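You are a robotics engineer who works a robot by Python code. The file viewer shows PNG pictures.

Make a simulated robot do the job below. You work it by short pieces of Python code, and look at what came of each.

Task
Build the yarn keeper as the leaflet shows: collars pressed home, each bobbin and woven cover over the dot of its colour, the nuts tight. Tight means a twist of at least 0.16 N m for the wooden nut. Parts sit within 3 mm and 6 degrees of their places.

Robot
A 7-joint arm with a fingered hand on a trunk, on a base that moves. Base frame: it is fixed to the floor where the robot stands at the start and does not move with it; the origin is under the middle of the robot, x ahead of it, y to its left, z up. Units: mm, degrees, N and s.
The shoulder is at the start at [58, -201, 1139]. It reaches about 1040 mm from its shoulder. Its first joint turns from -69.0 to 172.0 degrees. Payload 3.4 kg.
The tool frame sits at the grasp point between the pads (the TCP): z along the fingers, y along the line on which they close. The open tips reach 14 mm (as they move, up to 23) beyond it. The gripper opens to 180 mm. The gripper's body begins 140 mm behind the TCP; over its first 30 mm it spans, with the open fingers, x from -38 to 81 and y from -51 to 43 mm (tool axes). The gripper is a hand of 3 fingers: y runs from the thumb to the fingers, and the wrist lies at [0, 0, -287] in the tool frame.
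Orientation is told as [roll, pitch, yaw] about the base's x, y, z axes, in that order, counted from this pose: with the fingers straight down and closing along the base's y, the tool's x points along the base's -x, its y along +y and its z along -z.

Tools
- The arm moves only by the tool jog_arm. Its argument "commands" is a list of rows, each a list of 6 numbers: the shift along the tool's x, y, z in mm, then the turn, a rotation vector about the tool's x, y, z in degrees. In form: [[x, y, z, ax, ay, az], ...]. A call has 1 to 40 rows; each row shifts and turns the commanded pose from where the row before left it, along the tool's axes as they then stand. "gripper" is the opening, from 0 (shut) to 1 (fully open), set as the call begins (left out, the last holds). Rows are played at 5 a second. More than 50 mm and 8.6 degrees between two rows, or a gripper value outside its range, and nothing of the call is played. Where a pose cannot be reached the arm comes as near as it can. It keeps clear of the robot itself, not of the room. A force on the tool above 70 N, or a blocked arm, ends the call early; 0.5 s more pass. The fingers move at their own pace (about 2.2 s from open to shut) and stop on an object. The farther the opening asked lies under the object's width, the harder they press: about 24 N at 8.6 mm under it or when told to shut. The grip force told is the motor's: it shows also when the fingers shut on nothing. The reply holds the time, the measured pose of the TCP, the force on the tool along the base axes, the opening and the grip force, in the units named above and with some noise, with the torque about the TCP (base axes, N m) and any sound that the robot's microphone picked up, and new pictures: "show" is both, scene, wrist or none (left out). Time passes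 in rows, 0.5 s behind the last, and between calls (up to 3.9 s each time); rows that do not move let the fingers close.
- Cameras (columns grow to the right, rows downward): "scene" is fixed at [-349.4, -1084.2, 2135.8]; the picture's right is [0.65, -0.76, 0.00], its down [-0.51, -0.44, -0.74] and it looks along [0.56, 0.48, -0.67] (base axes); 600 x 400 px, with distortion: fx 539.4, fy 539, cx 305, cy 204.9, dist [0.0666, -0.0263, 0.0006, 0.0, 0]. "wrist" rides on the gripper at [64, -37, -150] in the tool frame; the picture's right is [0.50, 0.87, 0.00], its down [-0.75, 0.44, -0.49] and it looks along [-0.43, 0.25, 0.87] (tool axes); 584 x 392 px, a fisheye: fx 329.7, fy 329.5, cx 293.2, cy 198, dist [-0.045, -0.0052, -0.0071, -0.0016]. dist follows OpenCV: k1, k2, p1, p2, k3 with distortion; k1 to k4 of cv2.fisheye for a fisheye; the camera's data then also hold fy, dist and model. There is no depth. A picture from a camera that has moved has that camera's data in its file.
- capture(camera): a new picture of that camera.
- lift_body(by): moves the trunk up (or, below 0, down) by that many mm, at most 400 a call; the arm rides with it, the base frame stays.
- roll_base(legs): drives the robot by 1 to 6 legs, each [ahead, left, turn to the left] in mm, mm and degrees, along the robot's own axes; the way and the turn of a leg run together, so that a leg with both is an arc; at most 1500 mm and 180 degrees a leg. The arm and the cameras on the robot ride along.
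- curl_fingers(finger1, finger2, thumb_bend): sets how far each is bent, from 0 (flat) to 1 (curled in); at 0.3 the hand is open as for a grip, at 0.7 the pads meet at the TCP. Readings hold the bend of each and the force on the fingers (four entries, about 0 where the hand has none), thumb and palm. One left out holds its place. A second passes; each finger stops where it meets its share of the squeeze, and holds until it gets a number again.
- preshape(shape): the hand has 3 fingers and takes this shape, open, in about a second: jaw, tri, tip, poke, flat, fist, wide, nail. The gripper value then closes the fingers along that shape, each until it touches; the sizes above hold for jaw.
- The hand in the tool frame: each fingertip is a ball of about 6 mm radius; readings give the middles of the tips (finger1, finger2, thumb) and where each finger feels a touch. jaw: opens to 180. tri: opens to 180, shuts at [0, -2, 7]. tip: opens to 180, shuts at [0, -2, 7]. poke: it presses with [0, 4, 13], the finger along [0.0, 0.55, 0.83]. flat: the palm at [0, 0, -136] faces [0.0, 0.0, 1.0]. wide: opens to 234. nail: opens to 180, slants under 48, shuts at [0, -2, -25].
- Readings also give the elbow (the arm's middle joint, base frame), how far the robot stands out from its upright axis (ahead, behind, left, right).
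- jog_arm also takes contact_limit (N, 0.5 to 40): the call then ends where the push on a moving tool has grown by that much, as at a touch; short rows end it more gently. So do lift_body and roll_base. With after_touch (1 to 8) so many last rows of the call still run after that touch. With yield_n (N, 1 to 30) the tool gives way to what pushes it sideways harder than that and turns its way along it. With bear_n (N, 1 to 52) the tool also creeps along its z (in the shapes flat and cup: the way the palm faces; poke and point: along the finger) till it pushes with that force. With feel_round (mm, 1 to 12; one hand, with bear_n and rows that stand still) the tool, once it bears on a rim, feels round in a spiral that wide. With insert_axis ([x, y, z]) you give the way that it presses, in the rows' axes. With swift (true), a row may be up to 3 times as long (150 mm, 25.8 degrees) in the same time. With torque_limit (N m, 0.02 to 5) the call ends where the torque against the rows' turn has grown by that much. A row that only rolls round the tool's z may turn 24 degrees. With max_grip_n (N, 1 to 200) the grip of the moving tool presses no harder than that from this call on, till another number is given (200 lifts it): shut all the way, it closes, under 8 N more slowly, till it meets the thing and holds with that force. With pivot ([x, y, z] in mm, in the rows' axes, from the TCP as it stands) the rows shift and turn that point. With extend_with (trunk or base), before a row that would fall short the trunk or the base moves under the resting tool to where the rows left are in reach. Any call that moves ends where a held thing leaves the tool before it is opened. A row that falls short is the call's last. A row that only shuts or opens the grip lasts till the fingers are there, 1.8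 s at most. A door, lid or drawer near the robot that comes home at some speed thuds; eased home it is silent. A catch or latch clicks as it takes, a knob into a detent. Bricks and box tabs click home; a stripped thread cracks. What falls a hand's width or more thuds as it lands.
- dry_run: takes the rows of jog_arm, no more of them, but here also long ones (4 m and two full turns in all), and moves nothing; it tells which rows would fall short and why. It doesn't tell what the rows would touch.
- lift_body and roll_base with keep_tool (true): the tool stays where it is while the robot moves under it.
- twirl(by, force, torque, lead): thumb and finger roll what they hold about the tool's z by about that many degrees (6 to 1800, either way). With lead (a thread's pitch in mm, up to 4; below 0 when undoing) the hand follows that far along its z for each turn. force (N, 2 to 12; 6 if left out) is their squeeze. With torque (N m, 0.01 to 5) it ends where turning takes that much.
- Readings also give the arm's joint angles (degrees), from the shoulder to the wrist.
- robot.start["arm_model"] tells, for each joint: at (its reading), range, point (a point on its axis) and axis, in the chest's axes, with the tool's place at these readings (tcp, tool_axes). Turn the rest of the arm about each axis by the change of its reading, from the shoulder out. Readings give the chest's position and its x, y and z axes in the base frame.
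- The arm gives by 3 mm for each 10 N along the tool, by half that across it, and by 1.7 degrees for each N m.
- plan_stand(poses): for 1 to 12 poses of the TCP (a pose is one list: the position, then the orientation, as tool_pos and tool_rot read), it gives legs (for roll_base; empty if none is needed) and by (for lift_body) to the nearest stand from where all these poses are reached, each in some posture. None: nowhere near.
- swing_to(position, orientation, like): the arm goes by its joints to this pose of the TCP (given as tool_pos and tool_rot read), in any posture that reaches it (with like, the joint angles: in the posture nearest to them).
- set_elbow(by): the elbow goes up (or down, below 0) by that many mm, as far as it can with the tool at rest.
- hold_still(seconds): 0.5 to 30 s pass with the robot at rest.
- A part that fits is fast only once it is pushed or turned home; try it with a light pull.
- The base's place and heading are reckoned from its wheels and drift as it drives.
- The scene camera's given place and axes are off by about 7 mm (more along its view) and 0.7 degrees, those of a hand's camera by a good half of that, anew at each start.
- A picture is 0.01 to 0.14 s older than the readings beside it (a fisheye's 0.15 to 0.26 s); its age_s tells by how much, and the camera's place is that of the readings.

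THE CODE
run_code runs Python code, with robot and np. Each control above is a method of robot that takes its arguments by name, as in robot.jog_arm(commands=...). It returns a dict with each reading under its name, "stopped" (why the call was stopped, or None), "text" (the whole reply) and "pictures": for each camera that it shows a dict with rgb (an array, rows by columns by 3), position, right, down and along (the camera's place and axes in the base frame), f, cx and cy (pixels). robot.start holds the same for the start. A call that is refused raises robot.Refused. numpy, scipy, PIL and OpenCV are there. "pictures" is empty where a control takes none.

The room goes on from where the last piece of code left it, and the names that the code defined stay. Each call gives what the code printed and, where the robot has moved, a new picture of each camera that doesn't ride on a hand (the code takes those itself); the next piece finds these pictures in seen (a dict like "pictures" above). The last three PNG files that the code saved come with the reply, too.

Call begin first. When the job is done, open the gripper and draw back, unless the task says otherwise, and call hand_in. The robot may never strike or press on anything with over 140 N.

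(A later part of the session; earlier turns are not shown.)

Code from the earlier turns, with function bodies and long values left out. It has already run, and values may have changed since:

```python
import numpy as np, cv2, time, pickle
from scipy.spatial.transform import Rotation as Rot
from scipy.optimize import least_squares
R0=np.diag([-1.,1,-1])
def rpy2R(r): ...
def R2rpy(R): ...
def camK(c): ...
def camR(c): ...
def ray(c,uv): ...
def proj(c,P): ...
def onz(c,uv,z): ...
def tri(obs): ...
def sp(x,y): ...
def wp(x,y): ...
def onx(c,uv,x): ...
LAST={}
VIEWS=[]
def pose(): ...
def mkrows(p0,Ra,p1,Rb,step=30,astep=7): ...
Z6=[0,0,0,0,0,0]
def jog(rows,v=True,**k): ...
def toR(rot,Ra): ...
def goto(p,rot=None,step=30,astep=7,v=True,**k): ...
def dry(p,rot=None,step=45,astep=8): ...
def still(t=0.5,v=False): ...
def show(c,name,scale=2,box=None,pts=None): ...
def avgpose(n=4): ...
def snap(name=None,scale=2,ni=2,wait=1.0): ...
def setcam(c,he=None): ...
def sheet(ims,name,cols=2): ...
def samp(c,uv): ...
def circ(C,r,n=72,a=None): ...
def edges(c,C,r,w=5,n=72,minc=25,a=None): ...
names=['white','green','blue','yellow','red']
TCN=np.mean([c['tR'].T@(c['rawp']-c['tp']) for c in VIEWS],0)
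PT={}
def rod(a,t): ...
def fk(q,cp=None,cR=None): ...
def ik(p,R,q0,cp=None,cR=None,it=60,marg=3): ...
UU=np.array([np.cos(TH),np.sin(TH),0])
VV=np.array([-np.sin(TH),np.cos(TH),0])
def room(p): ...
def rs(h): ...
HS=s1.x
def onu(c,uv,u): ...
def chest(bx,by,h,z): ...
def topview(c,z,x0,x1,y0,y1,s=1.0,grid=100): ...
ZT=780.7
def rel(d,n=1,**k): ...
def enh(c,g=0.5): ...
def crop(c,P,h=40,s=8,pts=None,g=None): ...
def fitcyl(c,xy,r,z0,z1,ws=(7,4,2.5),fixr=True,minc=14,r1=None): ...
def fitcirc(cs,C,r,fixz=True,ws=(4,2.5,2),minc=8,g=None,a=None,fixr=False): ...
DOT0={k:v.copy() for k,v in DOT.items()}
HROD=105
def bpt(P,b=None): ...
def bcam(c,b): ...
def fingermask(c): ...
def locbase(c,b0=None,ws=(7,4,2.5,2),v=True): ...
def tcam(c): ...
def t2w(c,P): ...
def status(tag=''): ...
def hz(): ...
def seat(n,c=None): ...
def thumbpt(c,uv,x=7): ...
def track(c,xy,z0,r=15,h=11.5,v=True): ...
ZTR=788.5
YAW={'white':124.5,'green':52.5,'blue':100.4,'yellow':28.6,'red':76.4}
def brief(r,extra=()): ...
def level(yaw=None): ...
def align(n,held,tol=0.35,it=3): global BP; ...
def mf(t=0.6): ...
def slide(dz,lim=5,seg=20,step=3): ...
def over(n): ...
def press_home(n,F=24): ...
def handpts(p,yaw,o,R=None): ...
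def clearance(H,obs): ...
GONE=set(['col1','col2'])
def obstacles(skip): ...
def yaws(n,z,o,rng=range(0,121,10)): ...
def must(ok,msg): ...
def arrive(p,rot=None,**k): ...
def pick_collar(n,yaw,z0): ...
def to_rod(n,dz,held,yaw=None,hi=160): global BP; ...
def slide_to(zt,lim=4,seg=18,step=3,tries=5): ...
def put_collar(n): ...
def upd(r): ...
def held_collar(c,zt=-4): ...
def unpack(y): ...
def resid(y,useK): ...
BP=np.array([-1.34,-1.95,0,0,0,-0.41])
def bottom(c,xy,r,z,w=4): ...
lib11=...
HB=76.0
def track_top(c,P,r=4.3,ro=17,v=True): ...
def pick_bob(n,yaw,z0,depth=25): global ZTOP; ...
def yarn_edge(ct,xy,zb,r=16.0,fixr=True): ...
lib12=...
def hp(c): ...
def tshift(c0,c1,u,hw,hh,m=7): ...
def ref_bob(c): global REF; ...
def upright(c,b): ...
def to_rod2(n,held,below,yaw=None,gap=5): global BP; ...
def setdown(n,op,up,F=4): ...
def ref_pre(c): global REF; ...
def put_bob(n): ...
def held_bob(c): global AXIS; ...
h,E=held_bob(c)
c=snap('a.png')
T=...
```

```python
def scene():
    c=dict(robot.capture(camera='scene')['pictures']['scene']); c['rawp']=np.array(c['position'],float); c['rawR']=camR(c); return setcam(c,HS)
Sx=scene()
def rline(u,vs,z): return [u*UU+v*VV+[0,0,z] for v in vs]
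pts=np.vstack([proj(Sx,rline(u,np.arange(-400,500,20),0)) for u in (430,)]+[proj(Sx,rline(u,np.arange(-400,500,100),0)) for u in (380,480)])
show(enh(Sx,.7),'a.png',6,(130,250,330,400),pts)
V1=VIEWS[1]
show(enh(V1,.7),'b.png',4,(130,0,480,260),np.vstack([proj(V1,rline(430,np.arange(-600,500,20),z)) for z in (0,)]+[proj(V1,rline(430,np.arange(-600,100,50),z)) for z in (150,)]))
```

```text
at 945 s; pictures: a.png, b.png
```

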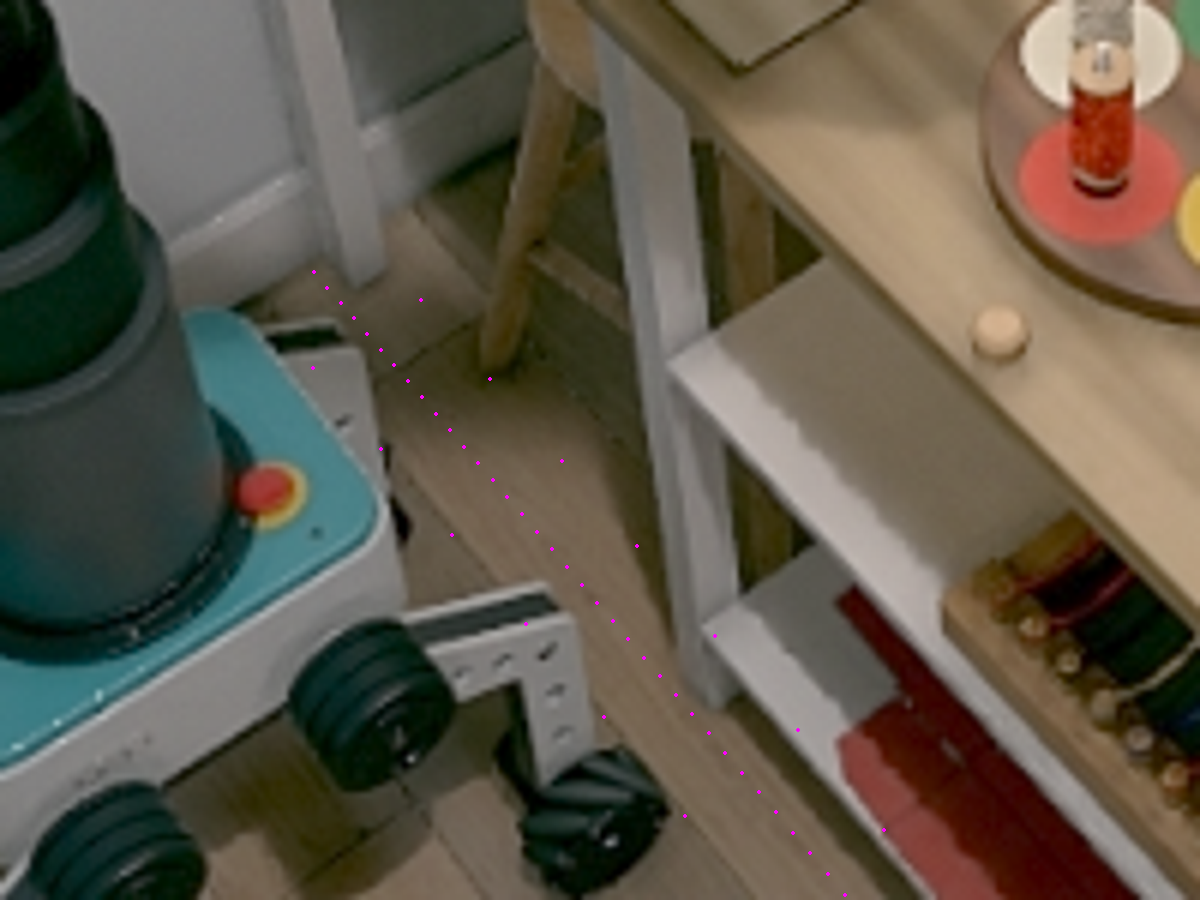

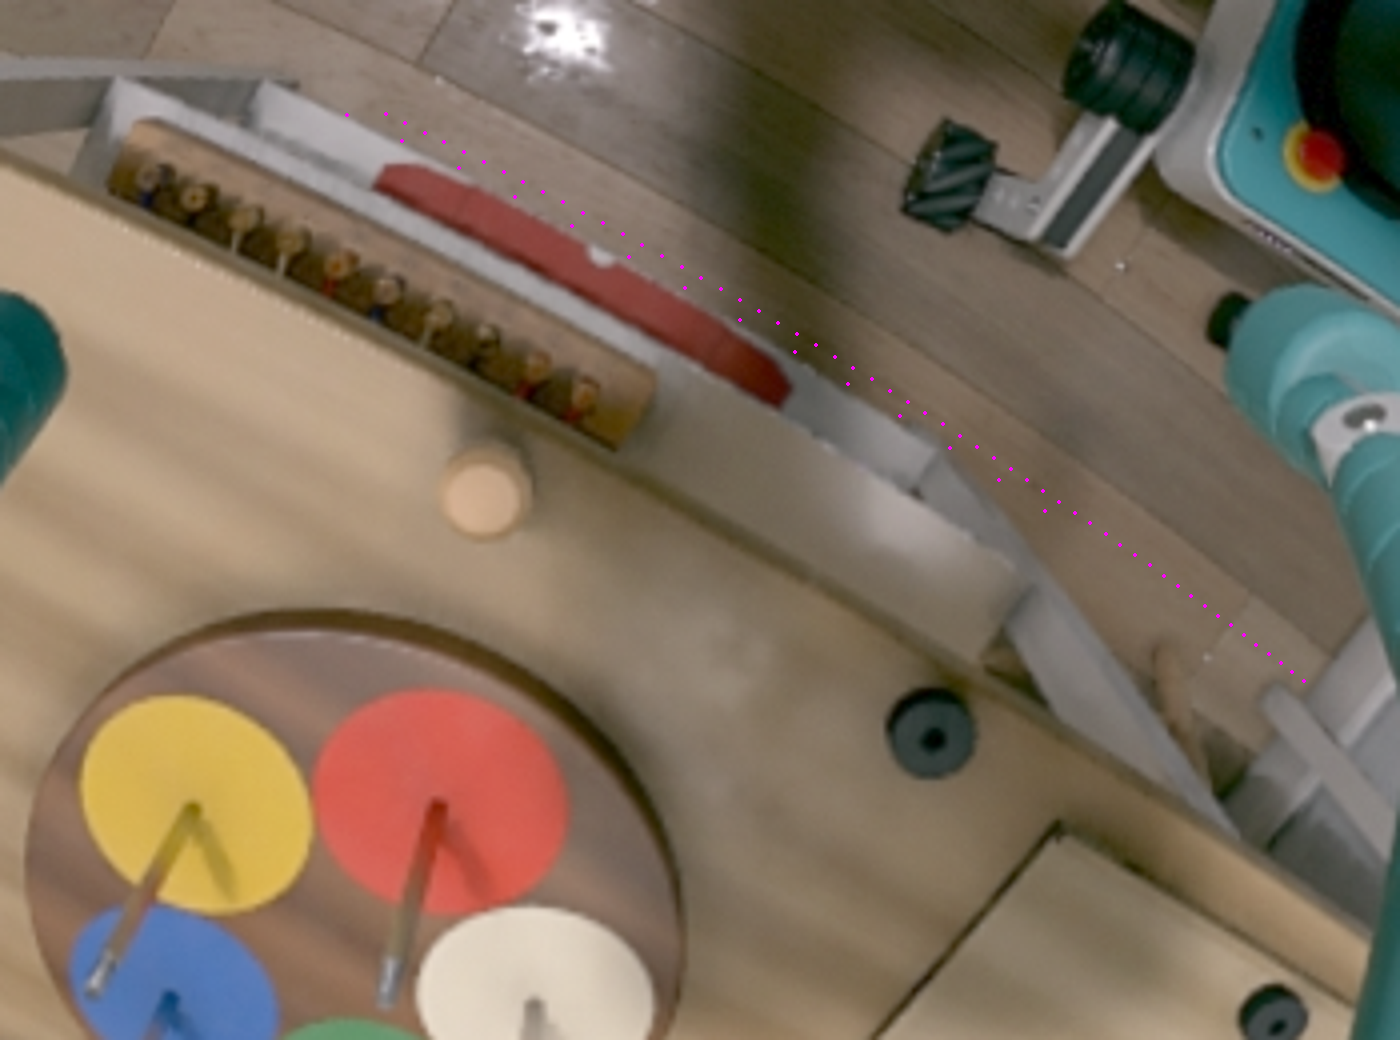

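```python
def stand(x,y,h,**k):
    bx,by,bh=LAST['robot x, y, heading']; a=np.radians(bh); d=np.array([x-bx,y-by])
    legs=[[float(d[0]*np.cos(a)+d[1]*np.sin(a)),float(-d[0]*np.sin(a)+d[1]*np.cos(a)),0]]
    if abs(h-bh)>0.8: legs.append([0,0,float(h-bh)])
    r=upd(robot.roll_base(legs=legs,keep_tool=True,**k)); brief(r,('robot x, y, heading','joint angles')); return r
arrive([680,-100,960],[0,0,80])
stand(184,139,-8.5)
r=upd(robot.lift_body(by=-30,keep_tool=True)); brief(r,('chest position','joint angles','elbow'))
dry([881,-103,930],[0,0,80]); dry([881,-103,832],[0,0,80])
def wallgap(H): R=room(H[:,:3]); return round((980-R[:,0]-H[:,3]).min()),round((488-R[:,1]-H[:,3]).min())
for y in range(0,121,10): print(y,wallgap(handpts(np.r_[PT['bluebob'][:2],832],y,52)),round(clearance(handpts(np.r_[PT['bluebob'][:2],832],y,52),obstacles('bluebob'))[0]),end=' | ')
```

```text
t 950.8 pos [679.1, -101.1, 958.3] rot [0.3, -0.1, 80.0] F [0.2, 0.4, 0.4] T [0.01, 0.02, -0.01] open 51.8 gf 0.1 | stop: None ('robot x, y, heading', [183.3, 139.9, -8.6]) ('joint angles', [85.3, 45.2, -77.9, 96.1, -94.3, 97.7, 51.6])
t 952.2 pos [678.7, -100.6, 959.0] rot [0.2, 0.0, 80.0] F [-0.2, 0.0, -0.7] T [-0.01, 0.01, 0.0] open 51.8 gf 0.0 | stop: None ('chest position', [204.6, 129.5, 1202.9]) ('joint angles', [89.1, 45.4, -76.6, 97.1, -92.1, 100.6, 52.6]) ('elbow', [443.2, -357.3, 1185.3])
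every row is in reach
fingertips at the last pose, as now bent (base frame): [[861.0, -128.0, 922.0], [871.0, -73.0, 922.0], [914.0, -109.0, 922.0]]
every row is in reach
fingertips at the last pose, as now bent (base frame): [[861.0, -128.0, 824.0], [871.0, -73.0, 824.0], [914.0, -109.0, 824.0]]
0 (31, 400) 30 | 10 (34, 400) 26 | 20 (34, 393) 25 | 30 (34, 388) 26 | 40 (34, 385) 30 | 50 (27, 384) 36 | 60 (22, 384) 44 | 70 (18, 387) 50 | 80 (17, 392) 56 | 90 (18, 398) 51 | 100 (16, 400) 45 | 110 (8, 400) 37 | 120 (3, 400) 30 |
at 952 s; pictures: scene
```

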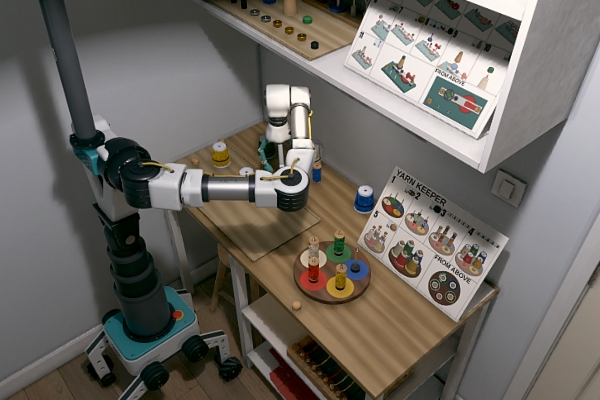

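```python
def extent():
    bx,by,bh=LAST['robot x, y, heading']; a=np.radians(bh); p=pose()[0][:2]-[bx,by]
    return round(LAST['stands out'][0]-p@[np.cos(a),np.sin(a)]), round(LAST['stands out'][2]-p@[-np.sin(a),np.cos(a)])
arrive([780,100,950],[0,0,80])
for y in (80,60,40,21.5,0,-15):
    goto([780,100,950],[0,0,y],v=False); print(y,extent(),LAST['joint angles'][-1])
arrive([800,-50,950],[0,0,30]); print(extent())
```

```text
80 (104, 214) 57.3
60 (105, 215) 77.2
40 (107, 215) 97.0
21.5 (108, 215) 115.6
0 (107, 213) 136.8
-15 (106, 214) 151.6
(97, 361)
at 963 s; pictures: scene
```

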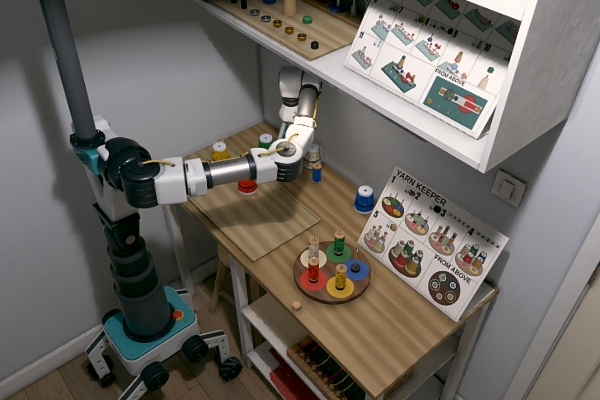

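```python
lib14=r'''
RG=np.eye(3)
def set_lean(yaw,rv):
    """rv: world rotation vector (deg) by which the hand leans at the pick, at this yaw"""
    global RG
    Rv=rpy2R([0,0,yaw]); Ra=Rot.from_rotvec(np.radians(rv)).as_matrix()@Rv; RG=Ra.T@Rv
def rot(yaw): return rpy2R([0,0,yaw])@RG.T
def tcam(c):
    M=R0@(c['tR']@RG).T; d=dict(c); d['position']=M@(c['tR']@TCN+c['position']-c['rawp'])
    for k in ('right','down','along'): d[k]=M@c[k]
    return d
def t2w(c,P): return c['rawp']-c['tR']@TCN+c['tR']@RG@R0@np.array(P,float)
def level(yaw):
    c=snap(wait=.5,ni=1); rv=np.degrees(Rot.from_matrix(c['tR'].T@rot(yaw)).as_rotvec()); jog([np.r_[0,0,0,rv]],v=False)
def upright(c,b):
    a=c['tR']@RG@R0@AXIS; z=Rot.from_rotvec(np.radians(b[3:])).apply([0,0,1]); rv=np.degrees(np.cross(a,z)); print('  lean',rv)
    if np.linalg.norm(rv)>0.25: jog([np.r_[0,0,0,c['tR'].T@rv]],v=False)
def gripc(c):
    """where the middle of the three fingertips is"""
    return c['rawp']+c['tR']@(np.array([-0.2,-0.3,6])-TCN)
def track_top(c,P,r=4.3,ro=17,v=True):
    xh,e,Eh=fitcirc([c],P,r,g=.6,ws=(7,4,2.5),fixr=True); xo,e2,Eo=fitcirc([c],xh[:3],ro,g=.6,ws=(3,2))
    d=xh[:2]-gripc(c)[:2]
    if v: print('top: hole',xh[:2],e,'rim',xo[[0,1,3]],e2,'off',d)
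    return xh[:3],d,np.vstack([Eh[0],Eo[0]]),max(e,e2)
def front():
    bx,by,bh=LAST['robot x, y, heading']; return round(room([bx,by,0])[0]+LAST['stands out'][0]), round(room([bx,by,0])[1]+LAST['stands out'][2])
'''
open('lib14.py','w').write(lib14); exec(lib14)
lib11=lib11.replace("[0,0,yaw],gripper=0.29","rot(yaw),gripper=0.29"); exec(lib11[lib11.index('def pick_bob'):lib11.index('def held_bob')])
lib12=lib12.replace("[0,0,yaw])","rot(yaw))"); exec(lib12[lib12.index('def to_rod2'):])
set_lean(35,-10*VV); print(rot(35)[:,2])
arrive([840,-95,935],rot(35)); print(front())
arrive([881,-103,930],rot(35)); print(front(),LAST['joint angles']); c=snap('a.png')
```

```text
[ 0.17 -0.03 -0.98]
(892, 430)
(934, 430) [89.4, 28.0, -77.7, 62.1, -104.0, 88.8, 79.4]
at 966 s; pictures: scene, a.png
```

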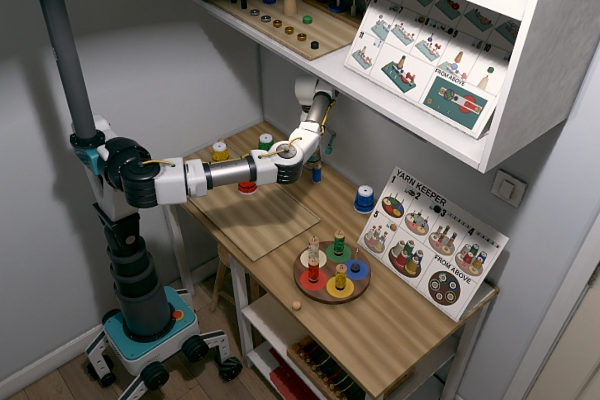

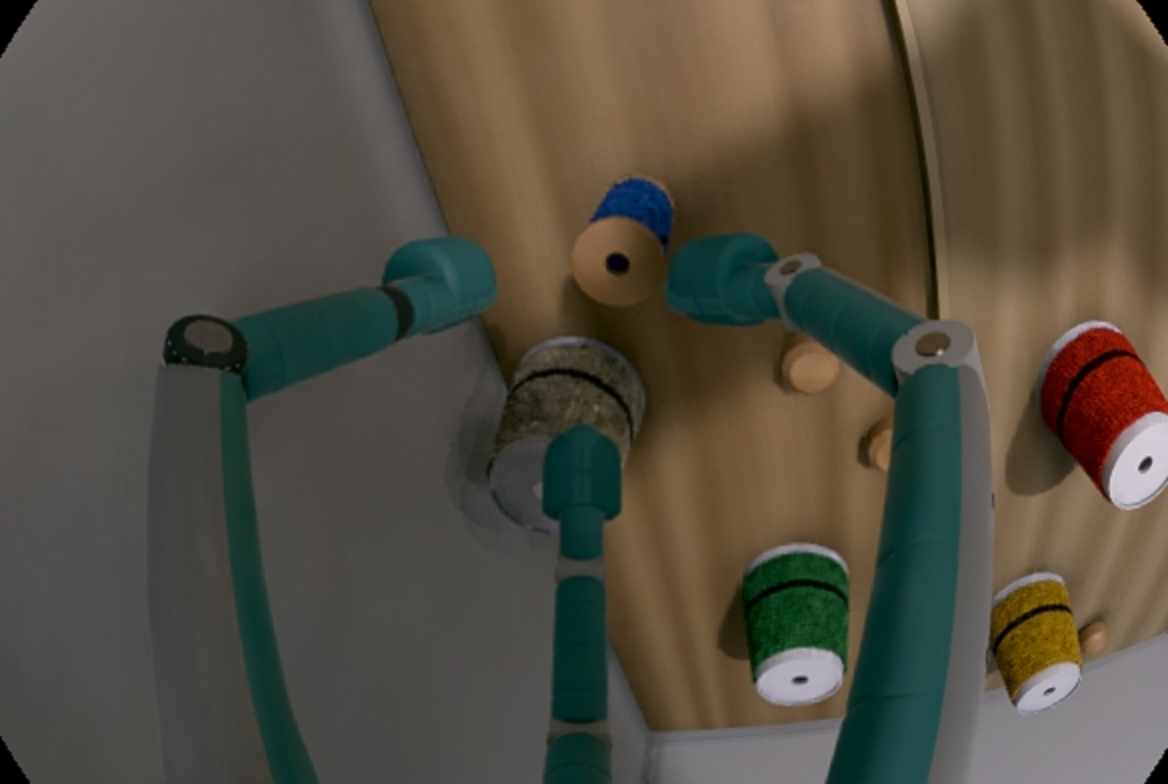

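```python
PT['bluebob']=onz(c,wp(618,263),ZT+HB); print(PT['bluebob'],room(onz(c,wp(430,178),ZT)),room(onz(c,wp(630,690),ZT)))
set_lean(35,-5*VV)
arrive([881,-103,930],rot(35)); print(front()); must(front()[0]<968,'wall')
pick_bob('bluebob',35,ZT); print(front())
c=snap(); h,E=held_bob(c); show(enh(c,.6),'b.png',5,(215,80,365,250),E)
```

```text
[ 882.43 -102.05  856.7 ] [983.53 -12.34 780.7 ] [991.   408.12 780.7 ]
(942, 430)
top: hole [ 882.7 -102.1] 0.19 rim [ 882.23 -102.73   17.26] 0.25 off [-1.85  1.3 ]
top: hole [ 881.72 -102.87] 0.08 rim [ 881.23 -103.92   17.41] 0.22 off [-0.9  -0.69]
top: hole [ 881.16 -102.  ] 0.05 rim [ 880.97 -102.06   16.87] 0.15 off [0.24 0.11]
t 981.5 pos [879.9, -102.2, 831.2] rot [-3.4, -3.7, 34.9] F [-0.3, 0.0, 0.3] T [0.04, 0.0, -0.04] open 29.9 gf 13.9 | stop: None
[[13.8, 7.8, 7.7], [-13.8, 8.3, 6.3], [0.3, -14.7, 6.3]]
(937, 430)
  held: top [0.97 0.92] 0.06 bottom [ 2.63 -0.71] 0.16
at 984 s; pictures: scene, a.png, b.png
```

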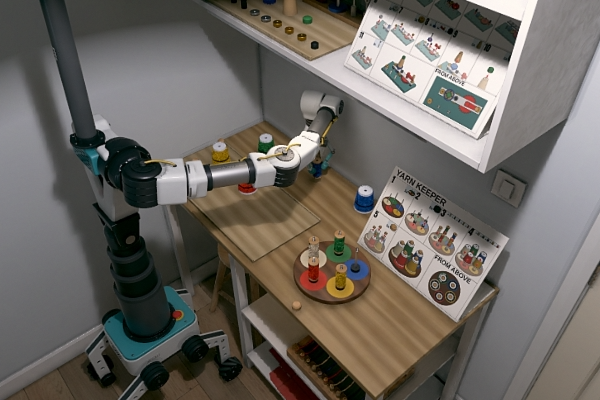

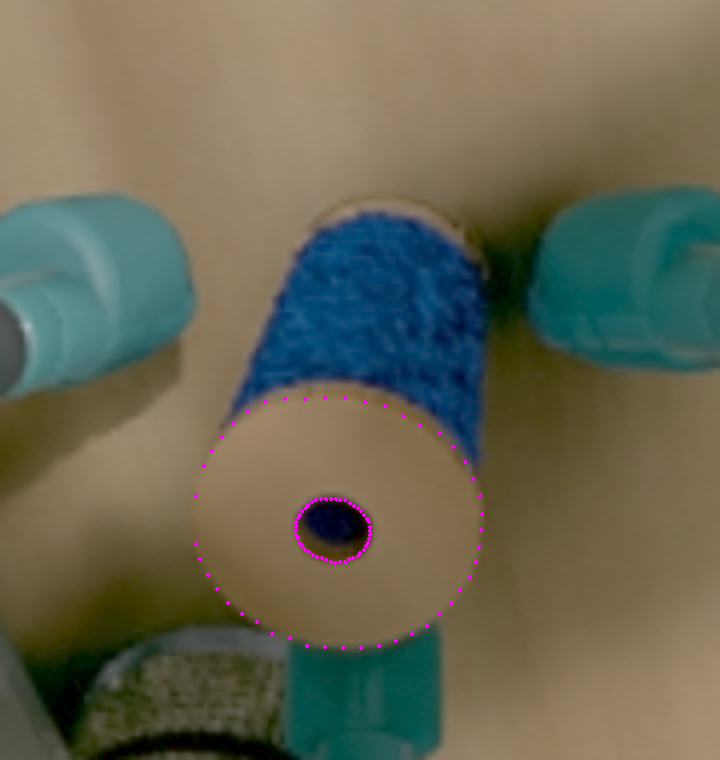

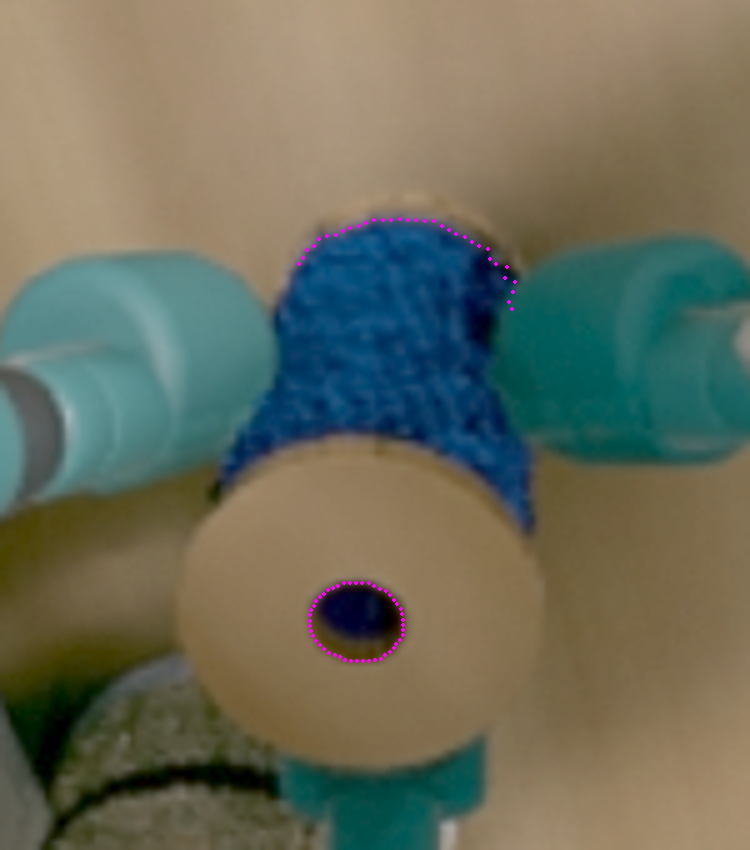

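```python
rel([-20,0,60],4,v=False); arrive([760,-130,950],None); arrive([680,-220,987],rot(70))
h,err=to_rod2('blue',held_bob,HB-ZTOP); print(LAST['joint angles'])
```

```text
base [-2.44 -2.66  0.   -0.08  0.18 -0.63] inl 209 / 256 med 0.16
  held: top [ 0.89 -0.78] 0.06 bottom [ 0.84 -2.01] 0.09
  lean [-0.06  1.38 -0.  ]
  held: top [ 0.89 -0.78] 0.07 bottom [ 0.84 -1.95] 0.14
base [-1.13 -2.72 -0.5  -0.11  0.06 -0.73] inl 215 / 261 med 0.15
  held: top [ 1.17 -1.52] 0.08 bottom [ 0.88 -2.43] 0.05
  rod tip - part [-0.54 -0.52 -4.87] TCP over tip 56.4
  held: top [ 1.18 -1.52] 0.08 bottom [ 0.91 -2.49] 0.07
  rod tip - part [-0.04 -0.07 -4.67] TCP over tip 56.2
[84.4, 77.5, -70.0, 71.9, -91.2, 99.1, -24.5]
at 998 s; pictures: scene, a.png
```

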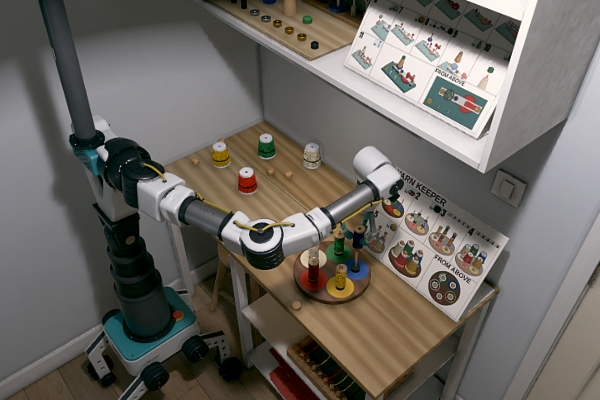

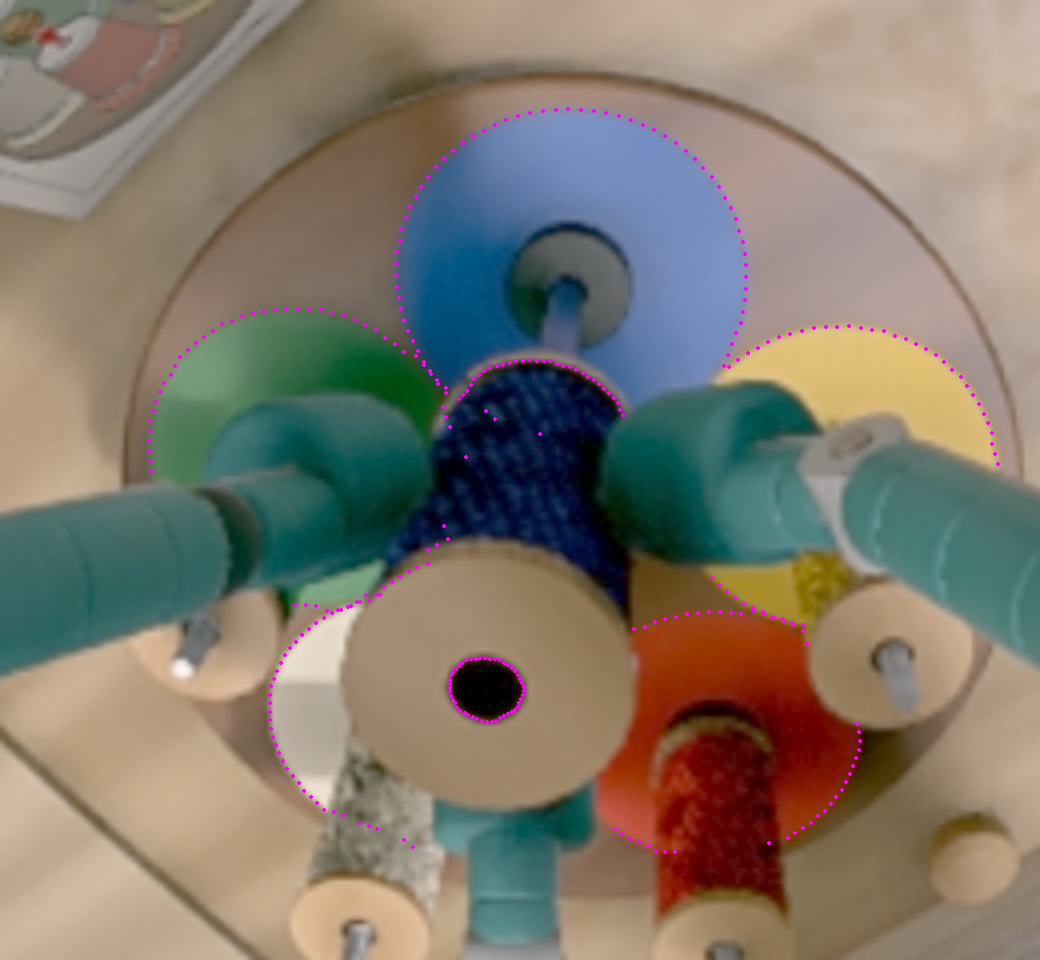

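```python
put_bob('blue')
RG=np.eye(3)
rel([0,0,30],2,v=False); arrive([650,-200,960],rot(80),gripper=0.45)
arrive([672,63,950],rot(100)); ca=snap()
arrive([672,63,915],rot(30)); cb_=snap()
sheet([crop(k,PT['redcov']-[0,0,25],70,5,None,.7) for k in (ca,cb_)],'a.png')
```

```text
slide [604.4, -491.5, 956.0] [-0.13  0.23 -0.24] 
   slide [605.4, -491.0, 942.8] [-0.41  0.19 -0.36] 
   slide [605.1, -490.4, 931.3] [ 0.19  0.26 -0.29] 
   slide [605.9, -490.4, 914.9] [-0.27 -0.21 -0.11] 
   slide [604.4, -490.7, 895.9] [-0.29 -0.49 -0.05] 
   slide [606.1, -490.3, 878.0] [-1.63 -0.63  1.28] 
   slide [605.6, -491.5, 872.9] [-0.15  0.25 -0.01] 
t 1017.1 pos [605.3, -491.9, 867.8] rot [-2.5, -3.9, 100.4] F [-2.0, 0.2, 2.3] T [0.01, -0.01, -0.01] open 30.9 gf 14.3 | stop: stopped in row 9: the force on the tool changed by as much as was asked; the commanded pose now lies on the row's line, as far along as the tool got
  seat [-0.63  0.11  2.31] TCP over dot 62.51
  expected 62.5
at 1036 s; pictures: scene, b.png, c.png, a.png
```

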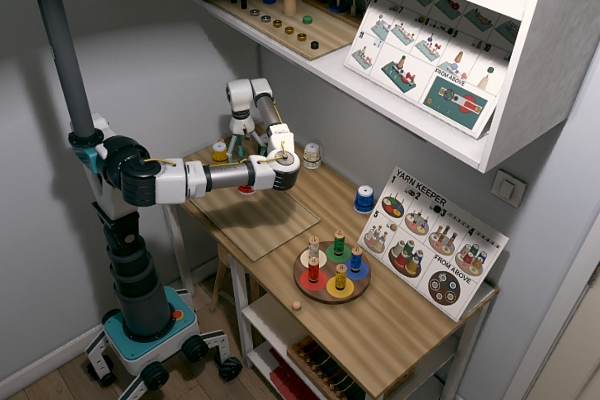

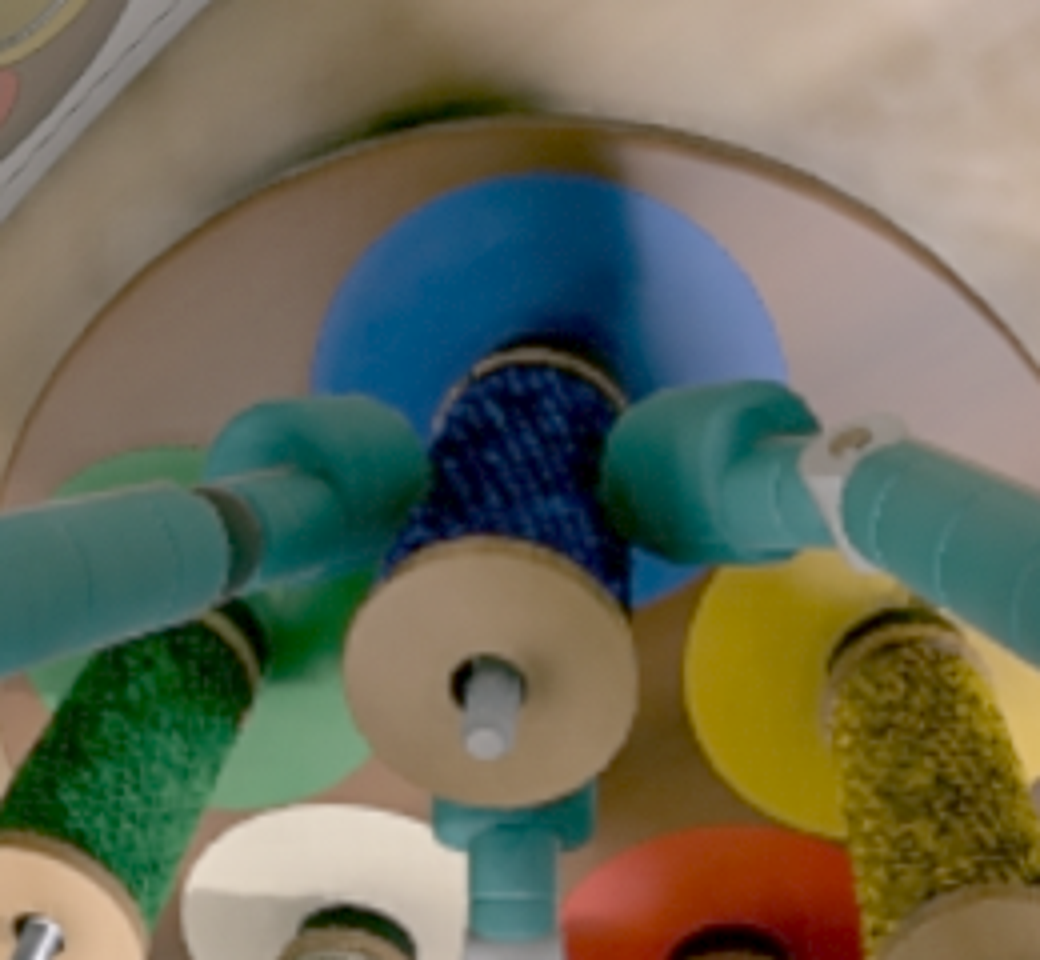

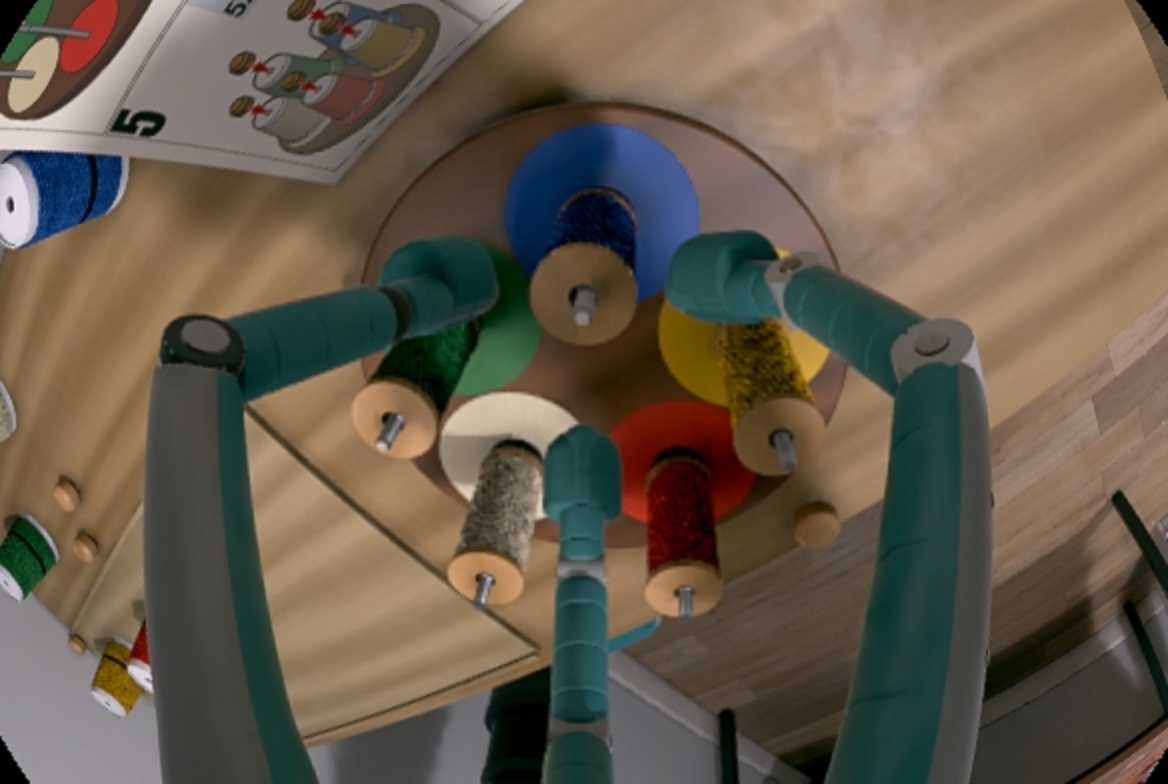

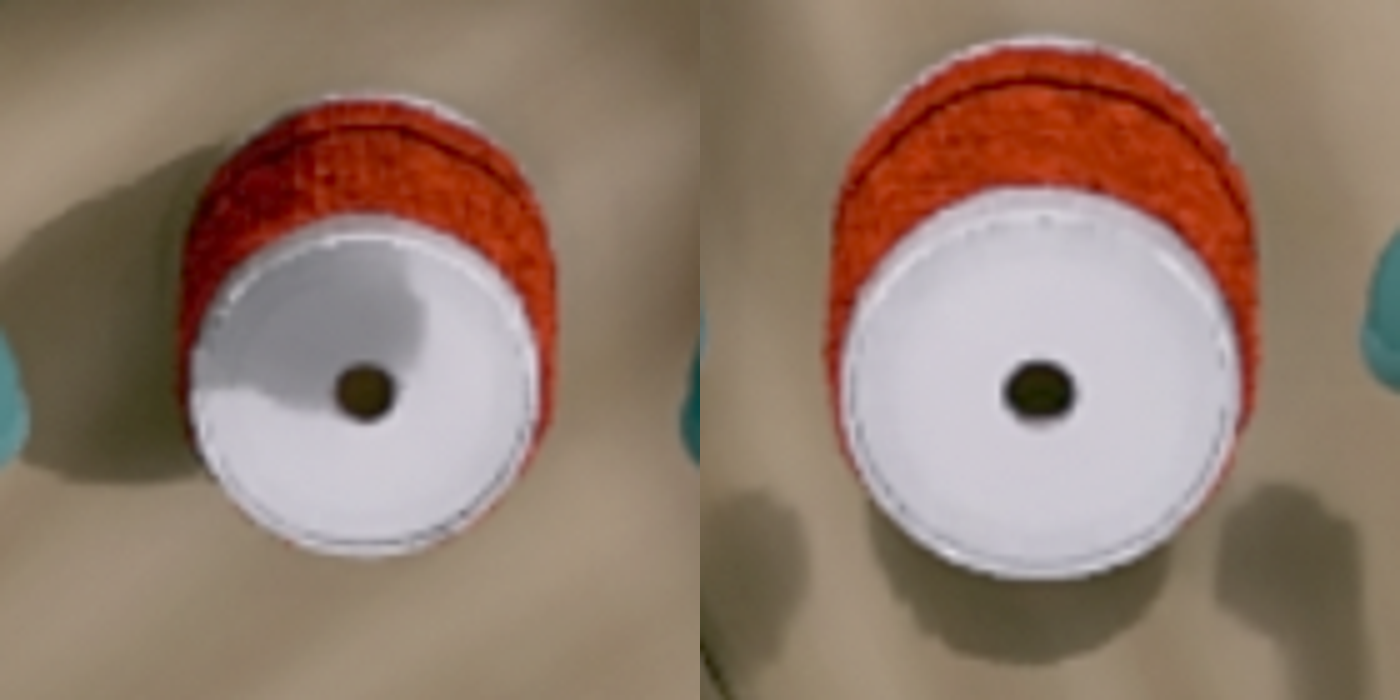

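```python
P0=PT['redcov']
xh,e,Eh=fitcirc([ca,cb_],P0,4.4,fixz=False,g=.7,ws=(6,4,2.5)); print('hole',xh,e)
def halfc(cs,xy,z,r,side,ws=(4,2.5,2),span=75,fixr=False,fixxy=True,minc=8):
    x=np.r_[xy,r].astype(float)
    for w in ws:
        E=[]
        for c in cs:
            d=x[:2]-c['position'][:2]; a0=np.arctan2(d[1],d[0])+(np.pi if side=='near' else 0)
            E.append(edges(enh(c,.7),np.r_[x[:2],z],x[2],w,0,minc,a0+np.radians(np.linspace(-span,span,41))))
        Q=np.vstack([onz(c,e,z).reshape(-1,3)[:,:2] for c,e in zip(cs,E)])
        s=least_squares(lambda y:np.r_[np.linalg.norm(Q-y[:2],axis=1)-y[2],(y[2]-r)*(100 if fixr else 0),(y[:2]-xy)*(100 if fixxy else 0)],x,loss='cauchy',f_scale=.25); x=s.x
    return x,round(float(np.median(abs(s.fun))),2),E
xt,e,Et=halfc([ca,cb_],xh[:2],xh[2],25,'far'); print('top rim',xt,e)
xb,e,Eb=halfc([ca,cb_],xh[:2],ZTR,35,'near',span=50); print('foot',xb,e)
sheet([crop(k,PT['redcov']-[0,0,25],70,5,np.vstack([a,b_,d]),.7) for k,a,b_,d in zip((ca,cb_),Eh,Et,Eb)],'a.png')
k=VIEWS[14]; ims=[]
for k,n in ((VIEWS[15],'redcov'),(VIEWS[68],'greencov'),(VIEWS[127],'bluecov')):
    P=PT[n]; z0=ZTR if n=='redcov' else ZT
    ims.append(crop(k,P-[0,0,40],52,5,proj(k,np.vstack([circ(np.r_[P[:2],z0+81],25.5,24),circ(np.r_[P[:2],z0],35,24)])),.7))
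sheet(ims,'b.png',3)
```

```text
hole [671.4   59.44 872.57   4.29] 0.43
top rim [671.4   59.44  26.33] 0.57
foot [671.4   59.44  32.98] 0.42
at 1036 s; pictures: a.png, b.png
```

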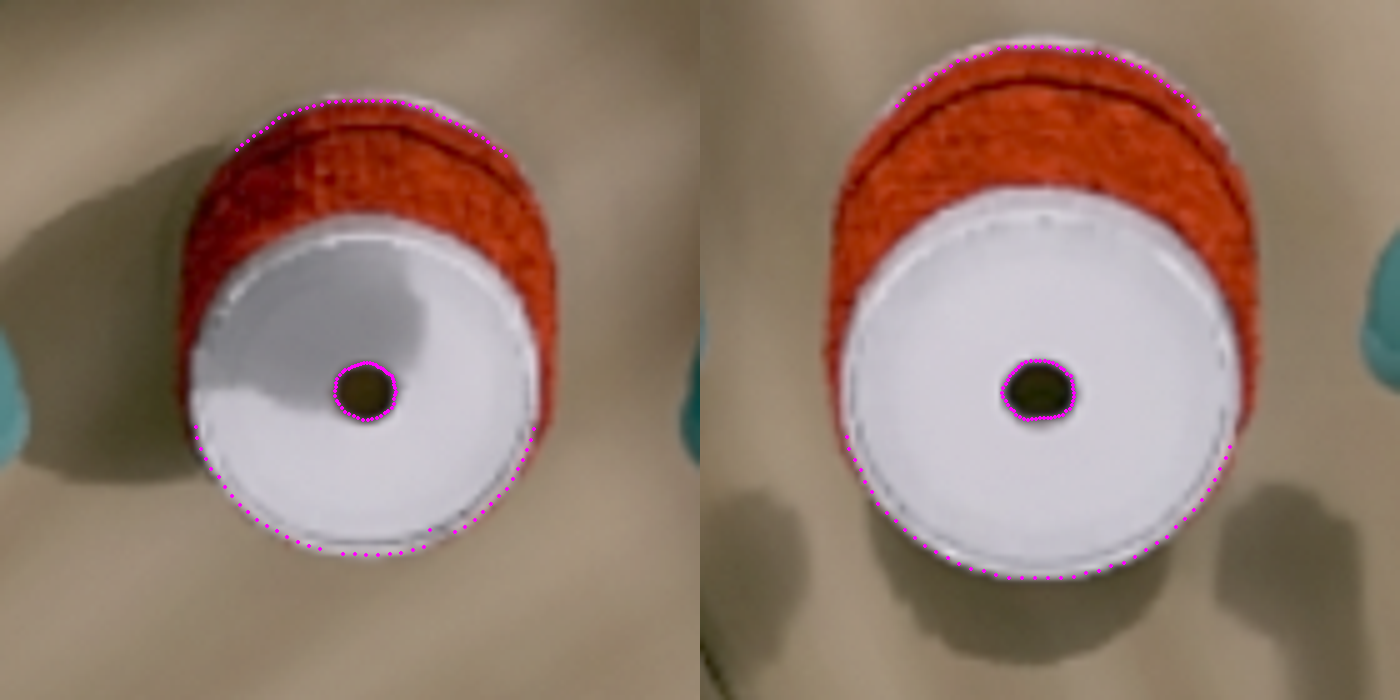

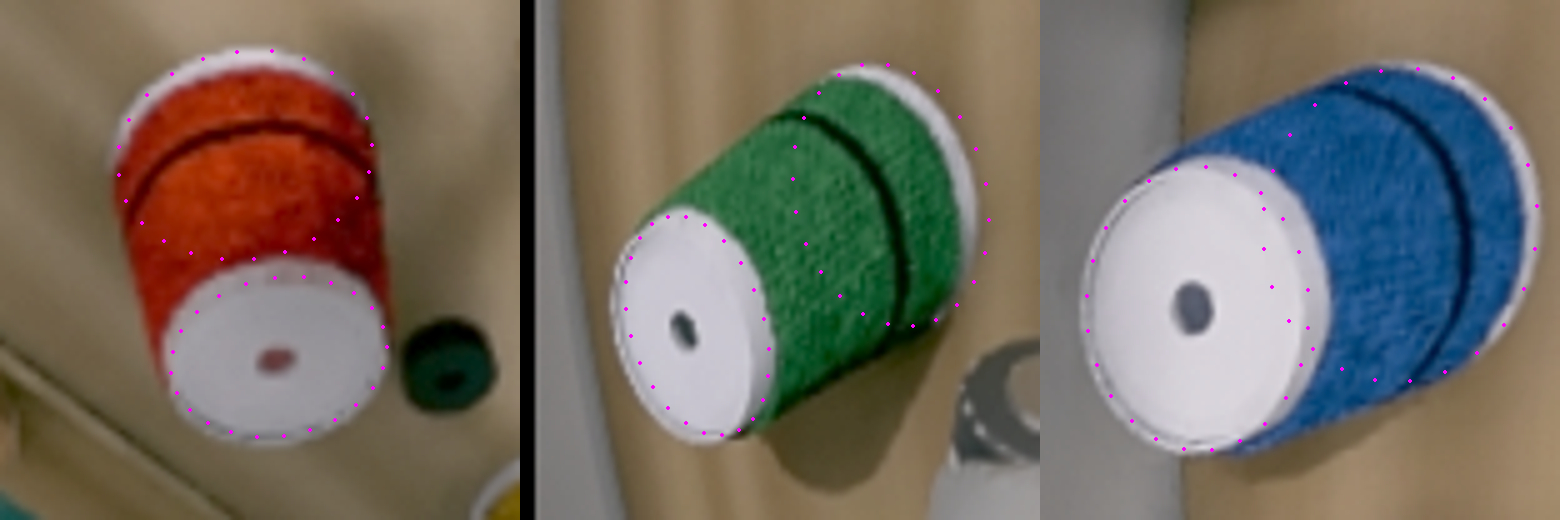

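```python
lib15=r'''
HC=83.5; RC=26.3; COVERED=set(); HELDCOV=False
_fm0=fingermask if '_fm0' not in globals() else _fm0
def fingermask(c):
    m=np.zeros(c['rgb'].shape[:2],np.uint8)
    def hull(U): cv2.fillConvexPoly(m,cv2.convexHull(np.round(U).astype(np.int32)),1)
    for n in names:
        P=bpt(DOT0[n])
        if n in COVERED: hull(proj(c,np.vstack([circ(P+[0,0,6],36,32),circ(P+[0,0,91],29,32)])))
        else: hull(proj(c,np.vstack([circ(P,17.5,24),circ(P+[0,0,88],17.5,24)])))
    if HELDCOV: hull(proj(tcam(c),np.vstack([circ([0,0,ZTOP-HC],37,32),circ([0,0,ZTOP],30,32)])))
    return _fm0(c)|(cv2.dilate(m,np.ones((5,5),np.uint8))>0)
def pick_cov(n,yaw,z0,depth=14,op=0.41):
    global ZTOP,HELDCOV
    P=np.r_[PT[n][:2],z0+HC]
    arrive([P[0],P[1],P[2]+60],rot(yaw),gripper=op); level(yaw); print('  front',front())
    goto([P[0],P[1],P[2]+32],None,v=False); c=snap(); P,d,E,e=track_top(c,P,4.3,RC); show(enh(c,.6),'a.png',3,(180,60,400,260),E); must(np.linalg.norm(d)<9 and e<.6,'cover not there')
    rel(np.r_[d,0],v=False)
    r=rel([0,0,P[2]-depth+12-c['tp'][2]],12,contact_limit=2,v=False); must(not r['stopped'],'touched')
    c=snap(); P,d,E,e=track_top(c,P,4.3,RC); show(enh(c,.6),'a.png',3,(180,60,400,260),E); must(np.linalg.norm(d)<4 and e<.6,'cover not there')
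    r=rel(np.r_[d,P[2]-depth-t2w(c,[0,0,0])[2]],4,contact_limit=2,v=False); must(not r['stopped'],'touched')
    c=snap(); P,d,E,e=track_top(c,P,4.3,RC); show(enh(c,.6),'a.png',3,(180,60,400,280),E); must(np.linalg.norm(d)<2.5 and e<.6,'cover not there')
    ZTOP=P[2]-t2w(c,[0,0,0])[2]
    if np.linalg.norm(d)>0.8: rel(np.r_[d,0],v=False)
    jog([Z6]*10,gripper=0,max_grip_n=4,v=False); jog([Z6]*4,gripper=0,max_grip_n=9); print(LAST.get('touch')); must(50<LAST['opening']<66,'grip')
    rel([0,0,25],5,v=False); GONE.add(n); HELDCOV=True; print('  weight',mf(1))
def held_cov(c):
    global AXIS
    ct=tcam(c); xh,e,Eh=fitcirc([ct],[0,0,ZTOP],4.3,g=.7,ws=(8,4,2.5),fixr=True)
    xt,e1,Et=halfc([ct],xh[:2],ZTOP,RC,'far',span=85); zb=ZTOP-HC
    xb,e2,Eb=halfc([ct],xh[:2]*.5,zb,33,'near',span=42,fixr=True,fixxy=False,ws=(6,4,2.5))
    print('  held: hole',xh[:2],e,'rim r',round(xt[2],2),e1,'foot',xb[:2],e2)
    AXIS=np.r_[xh[:2]-xb[:2],HC]; AXIS/=np.linalg.norm(AXIS)
    return xh[:3],np.vstack([Eh[0],Et[0],Eb[0]])
'''
open('lib15.py','w').write(lib15); exec(lib15)
PT['redcov']=xh[:3]
pick_cov('redcov',76,ZTR); held_cov(VIEWS[-1])
c=snap(); h,E=held_cov(c); show(enh(c,.6),'b.png',4,(180,60,400,280),E)
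```

```text
front (767, 430)
top: hole [672.63  61.2 ] 0.09 rim [672.96  60.1   26.09] 0.28 off [0.35 0.56]
top: hole [673.29  58.78] 0.17 rim [673.78  57.89  25.97] 0.3 off [ 0.82 -1.17]
top: hole [672.22  60.  ] 0.19 rim [672.57  59.18  26.07] 0.31 off [-1.   -0.25]
t 1051.8 pos [671.0, 60.9, 858.0] rot [0.1, 0.3, 75.9] F [-0.4, -0.1, 0.0] T [0.01, 0.0, 0.0] open 55.5 gf 9.0 | stop: None
[[25.1, 15.0, 7.2], [-25.6, 15.2, 7.2], [-0.5, -29.6, 6.9]]
  weight [ 0.16  0.2  -0.17]
  held: hole [-0.41  0.6 ] 0.16 rim r 25.37 0.28 foot [0.4  0.83] 0.18
  held: hole [-0.94  0.27] 0.32 rim r 25.25 0.19 foot [-0.29  0.08] 0.33
at 1055 s; pictures: scene, a.png, b.png
```

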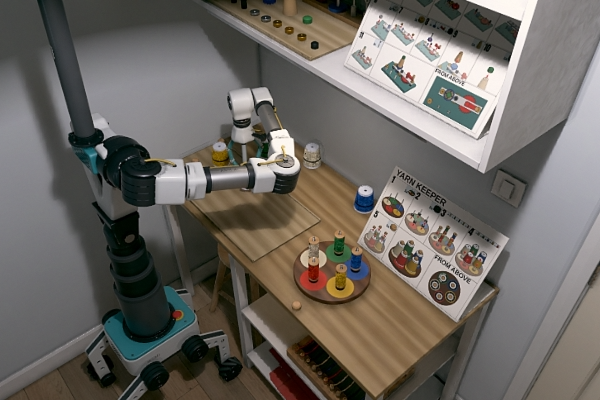

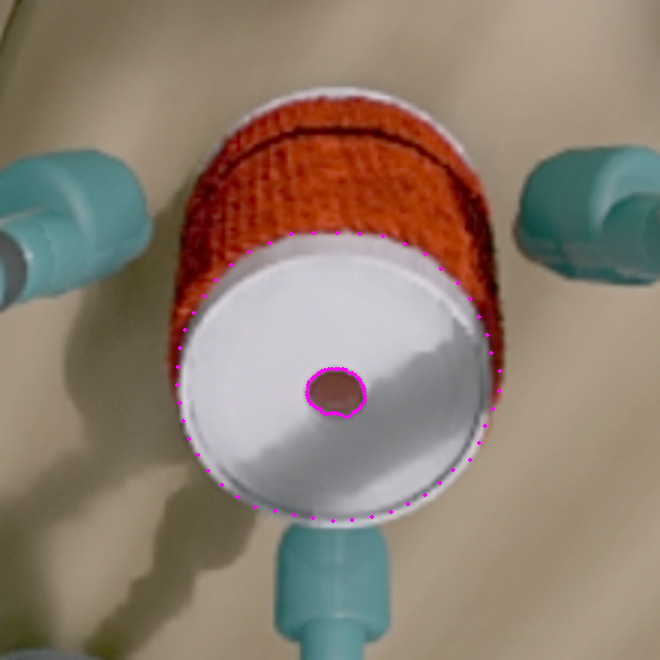

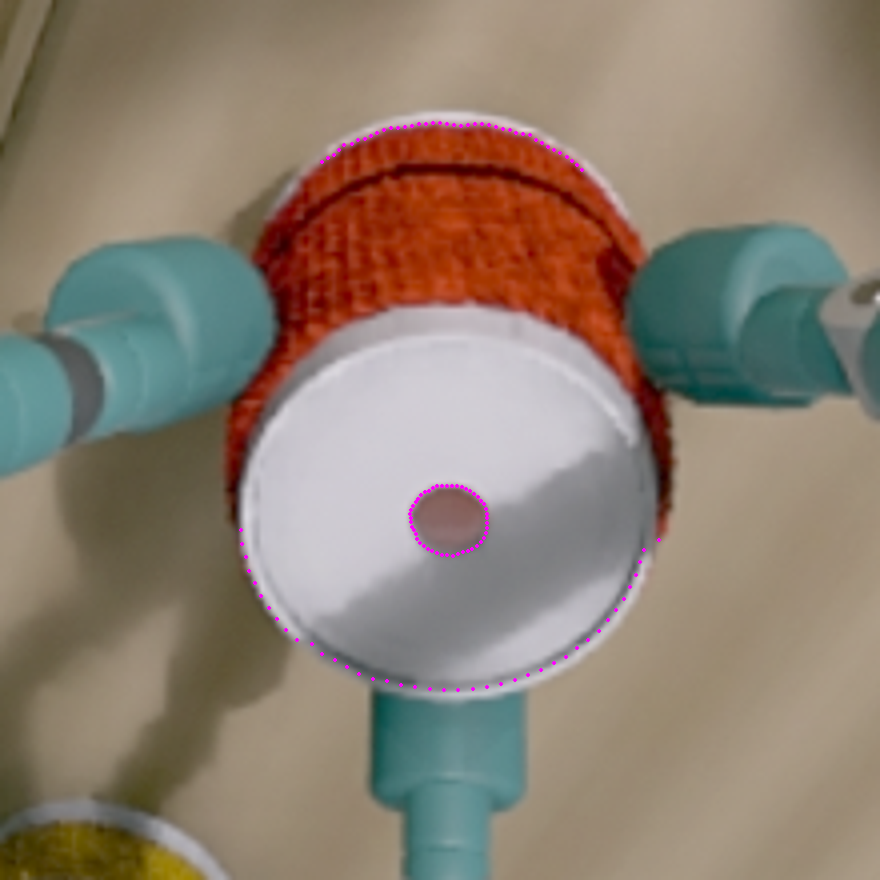

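```python
lib16=r'''
def cov_to_rod(n,yaw=None):
    global BP
    P=bpt(DOT0[n]); yaw=YAW[n] if yaw is None else yaw
    arrive(P+[0,0,HROD+HC-ZTOP+14],rot(yaw)); print(LAST['joint angles'])
    c=snap(); b,E=locbase(c,ws=(8,5,3,2)); BP=b.copy(); BP[3:5]=0
    h,Eh=held_cov(c); show(enh(c,.6),'a.png',3,(130,0,450,300),np.vstack([E,Eh])); must(np.degrees(np.arccos(AXIS[2]))<6,'leans too much'); upright(c,b)
    c=snap(); b,E=locbase(c,v=False); h,_=held_cov(c); d=bpt(DOT0[n]+[0,0,HROD],b)-t2w(c,h)
    must(np.linalg.norm(d[:2])<12,'far off'); rel(np.r_[d[:2],0],v=False)
    r=rel([0,0,d[2]+11],18,contact_limit=2,v=False); must(not r['stopped'],'touched')
    c,b,E,h,err=align(n,held_cov,tol=.45); show(enh(c,.6),'b.png',3,(130,0,450,300),E); return err
'''
open('lib16.py','w').write(lib16); exec(lib16)
rel([0,0,110],5,v=False); arrive([620,-200,995],rot(76))
err=cov_to_rod('red')
```

```text
[86.2, 94.1, -71.6, 103.1, -87.1, 100.5, 14.4]
base [-2.91 -3.08  0.19  0.08  0.1  -0.53] inl 229 / 253 med 0.13
  held: hole [-0.26 -0.23] 0.36 rim r 26.19 0.3 foot [-0.4  -0.19] 0.31
  lean [0.03 0.17 0.  ]
  held: hole [-0.25 -0.23] 0.36 rim r 26.23 0.27 foot [-0.42 -0.24] 0.3
base [-1.94 -1.17  0.44 -0.05  0.06 -0.51] inl 221 / 237 med 0.11
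  held: hole [-0.61 -0.16] 0.2 rim r 24.87 0.14 foot [-0.27  0.35] 0.21
  rod tip - part [ -0.2    0.25 -11.16] TCP over tip -3.5
at 1070 s; pictures: scene, a.png, b.png
```

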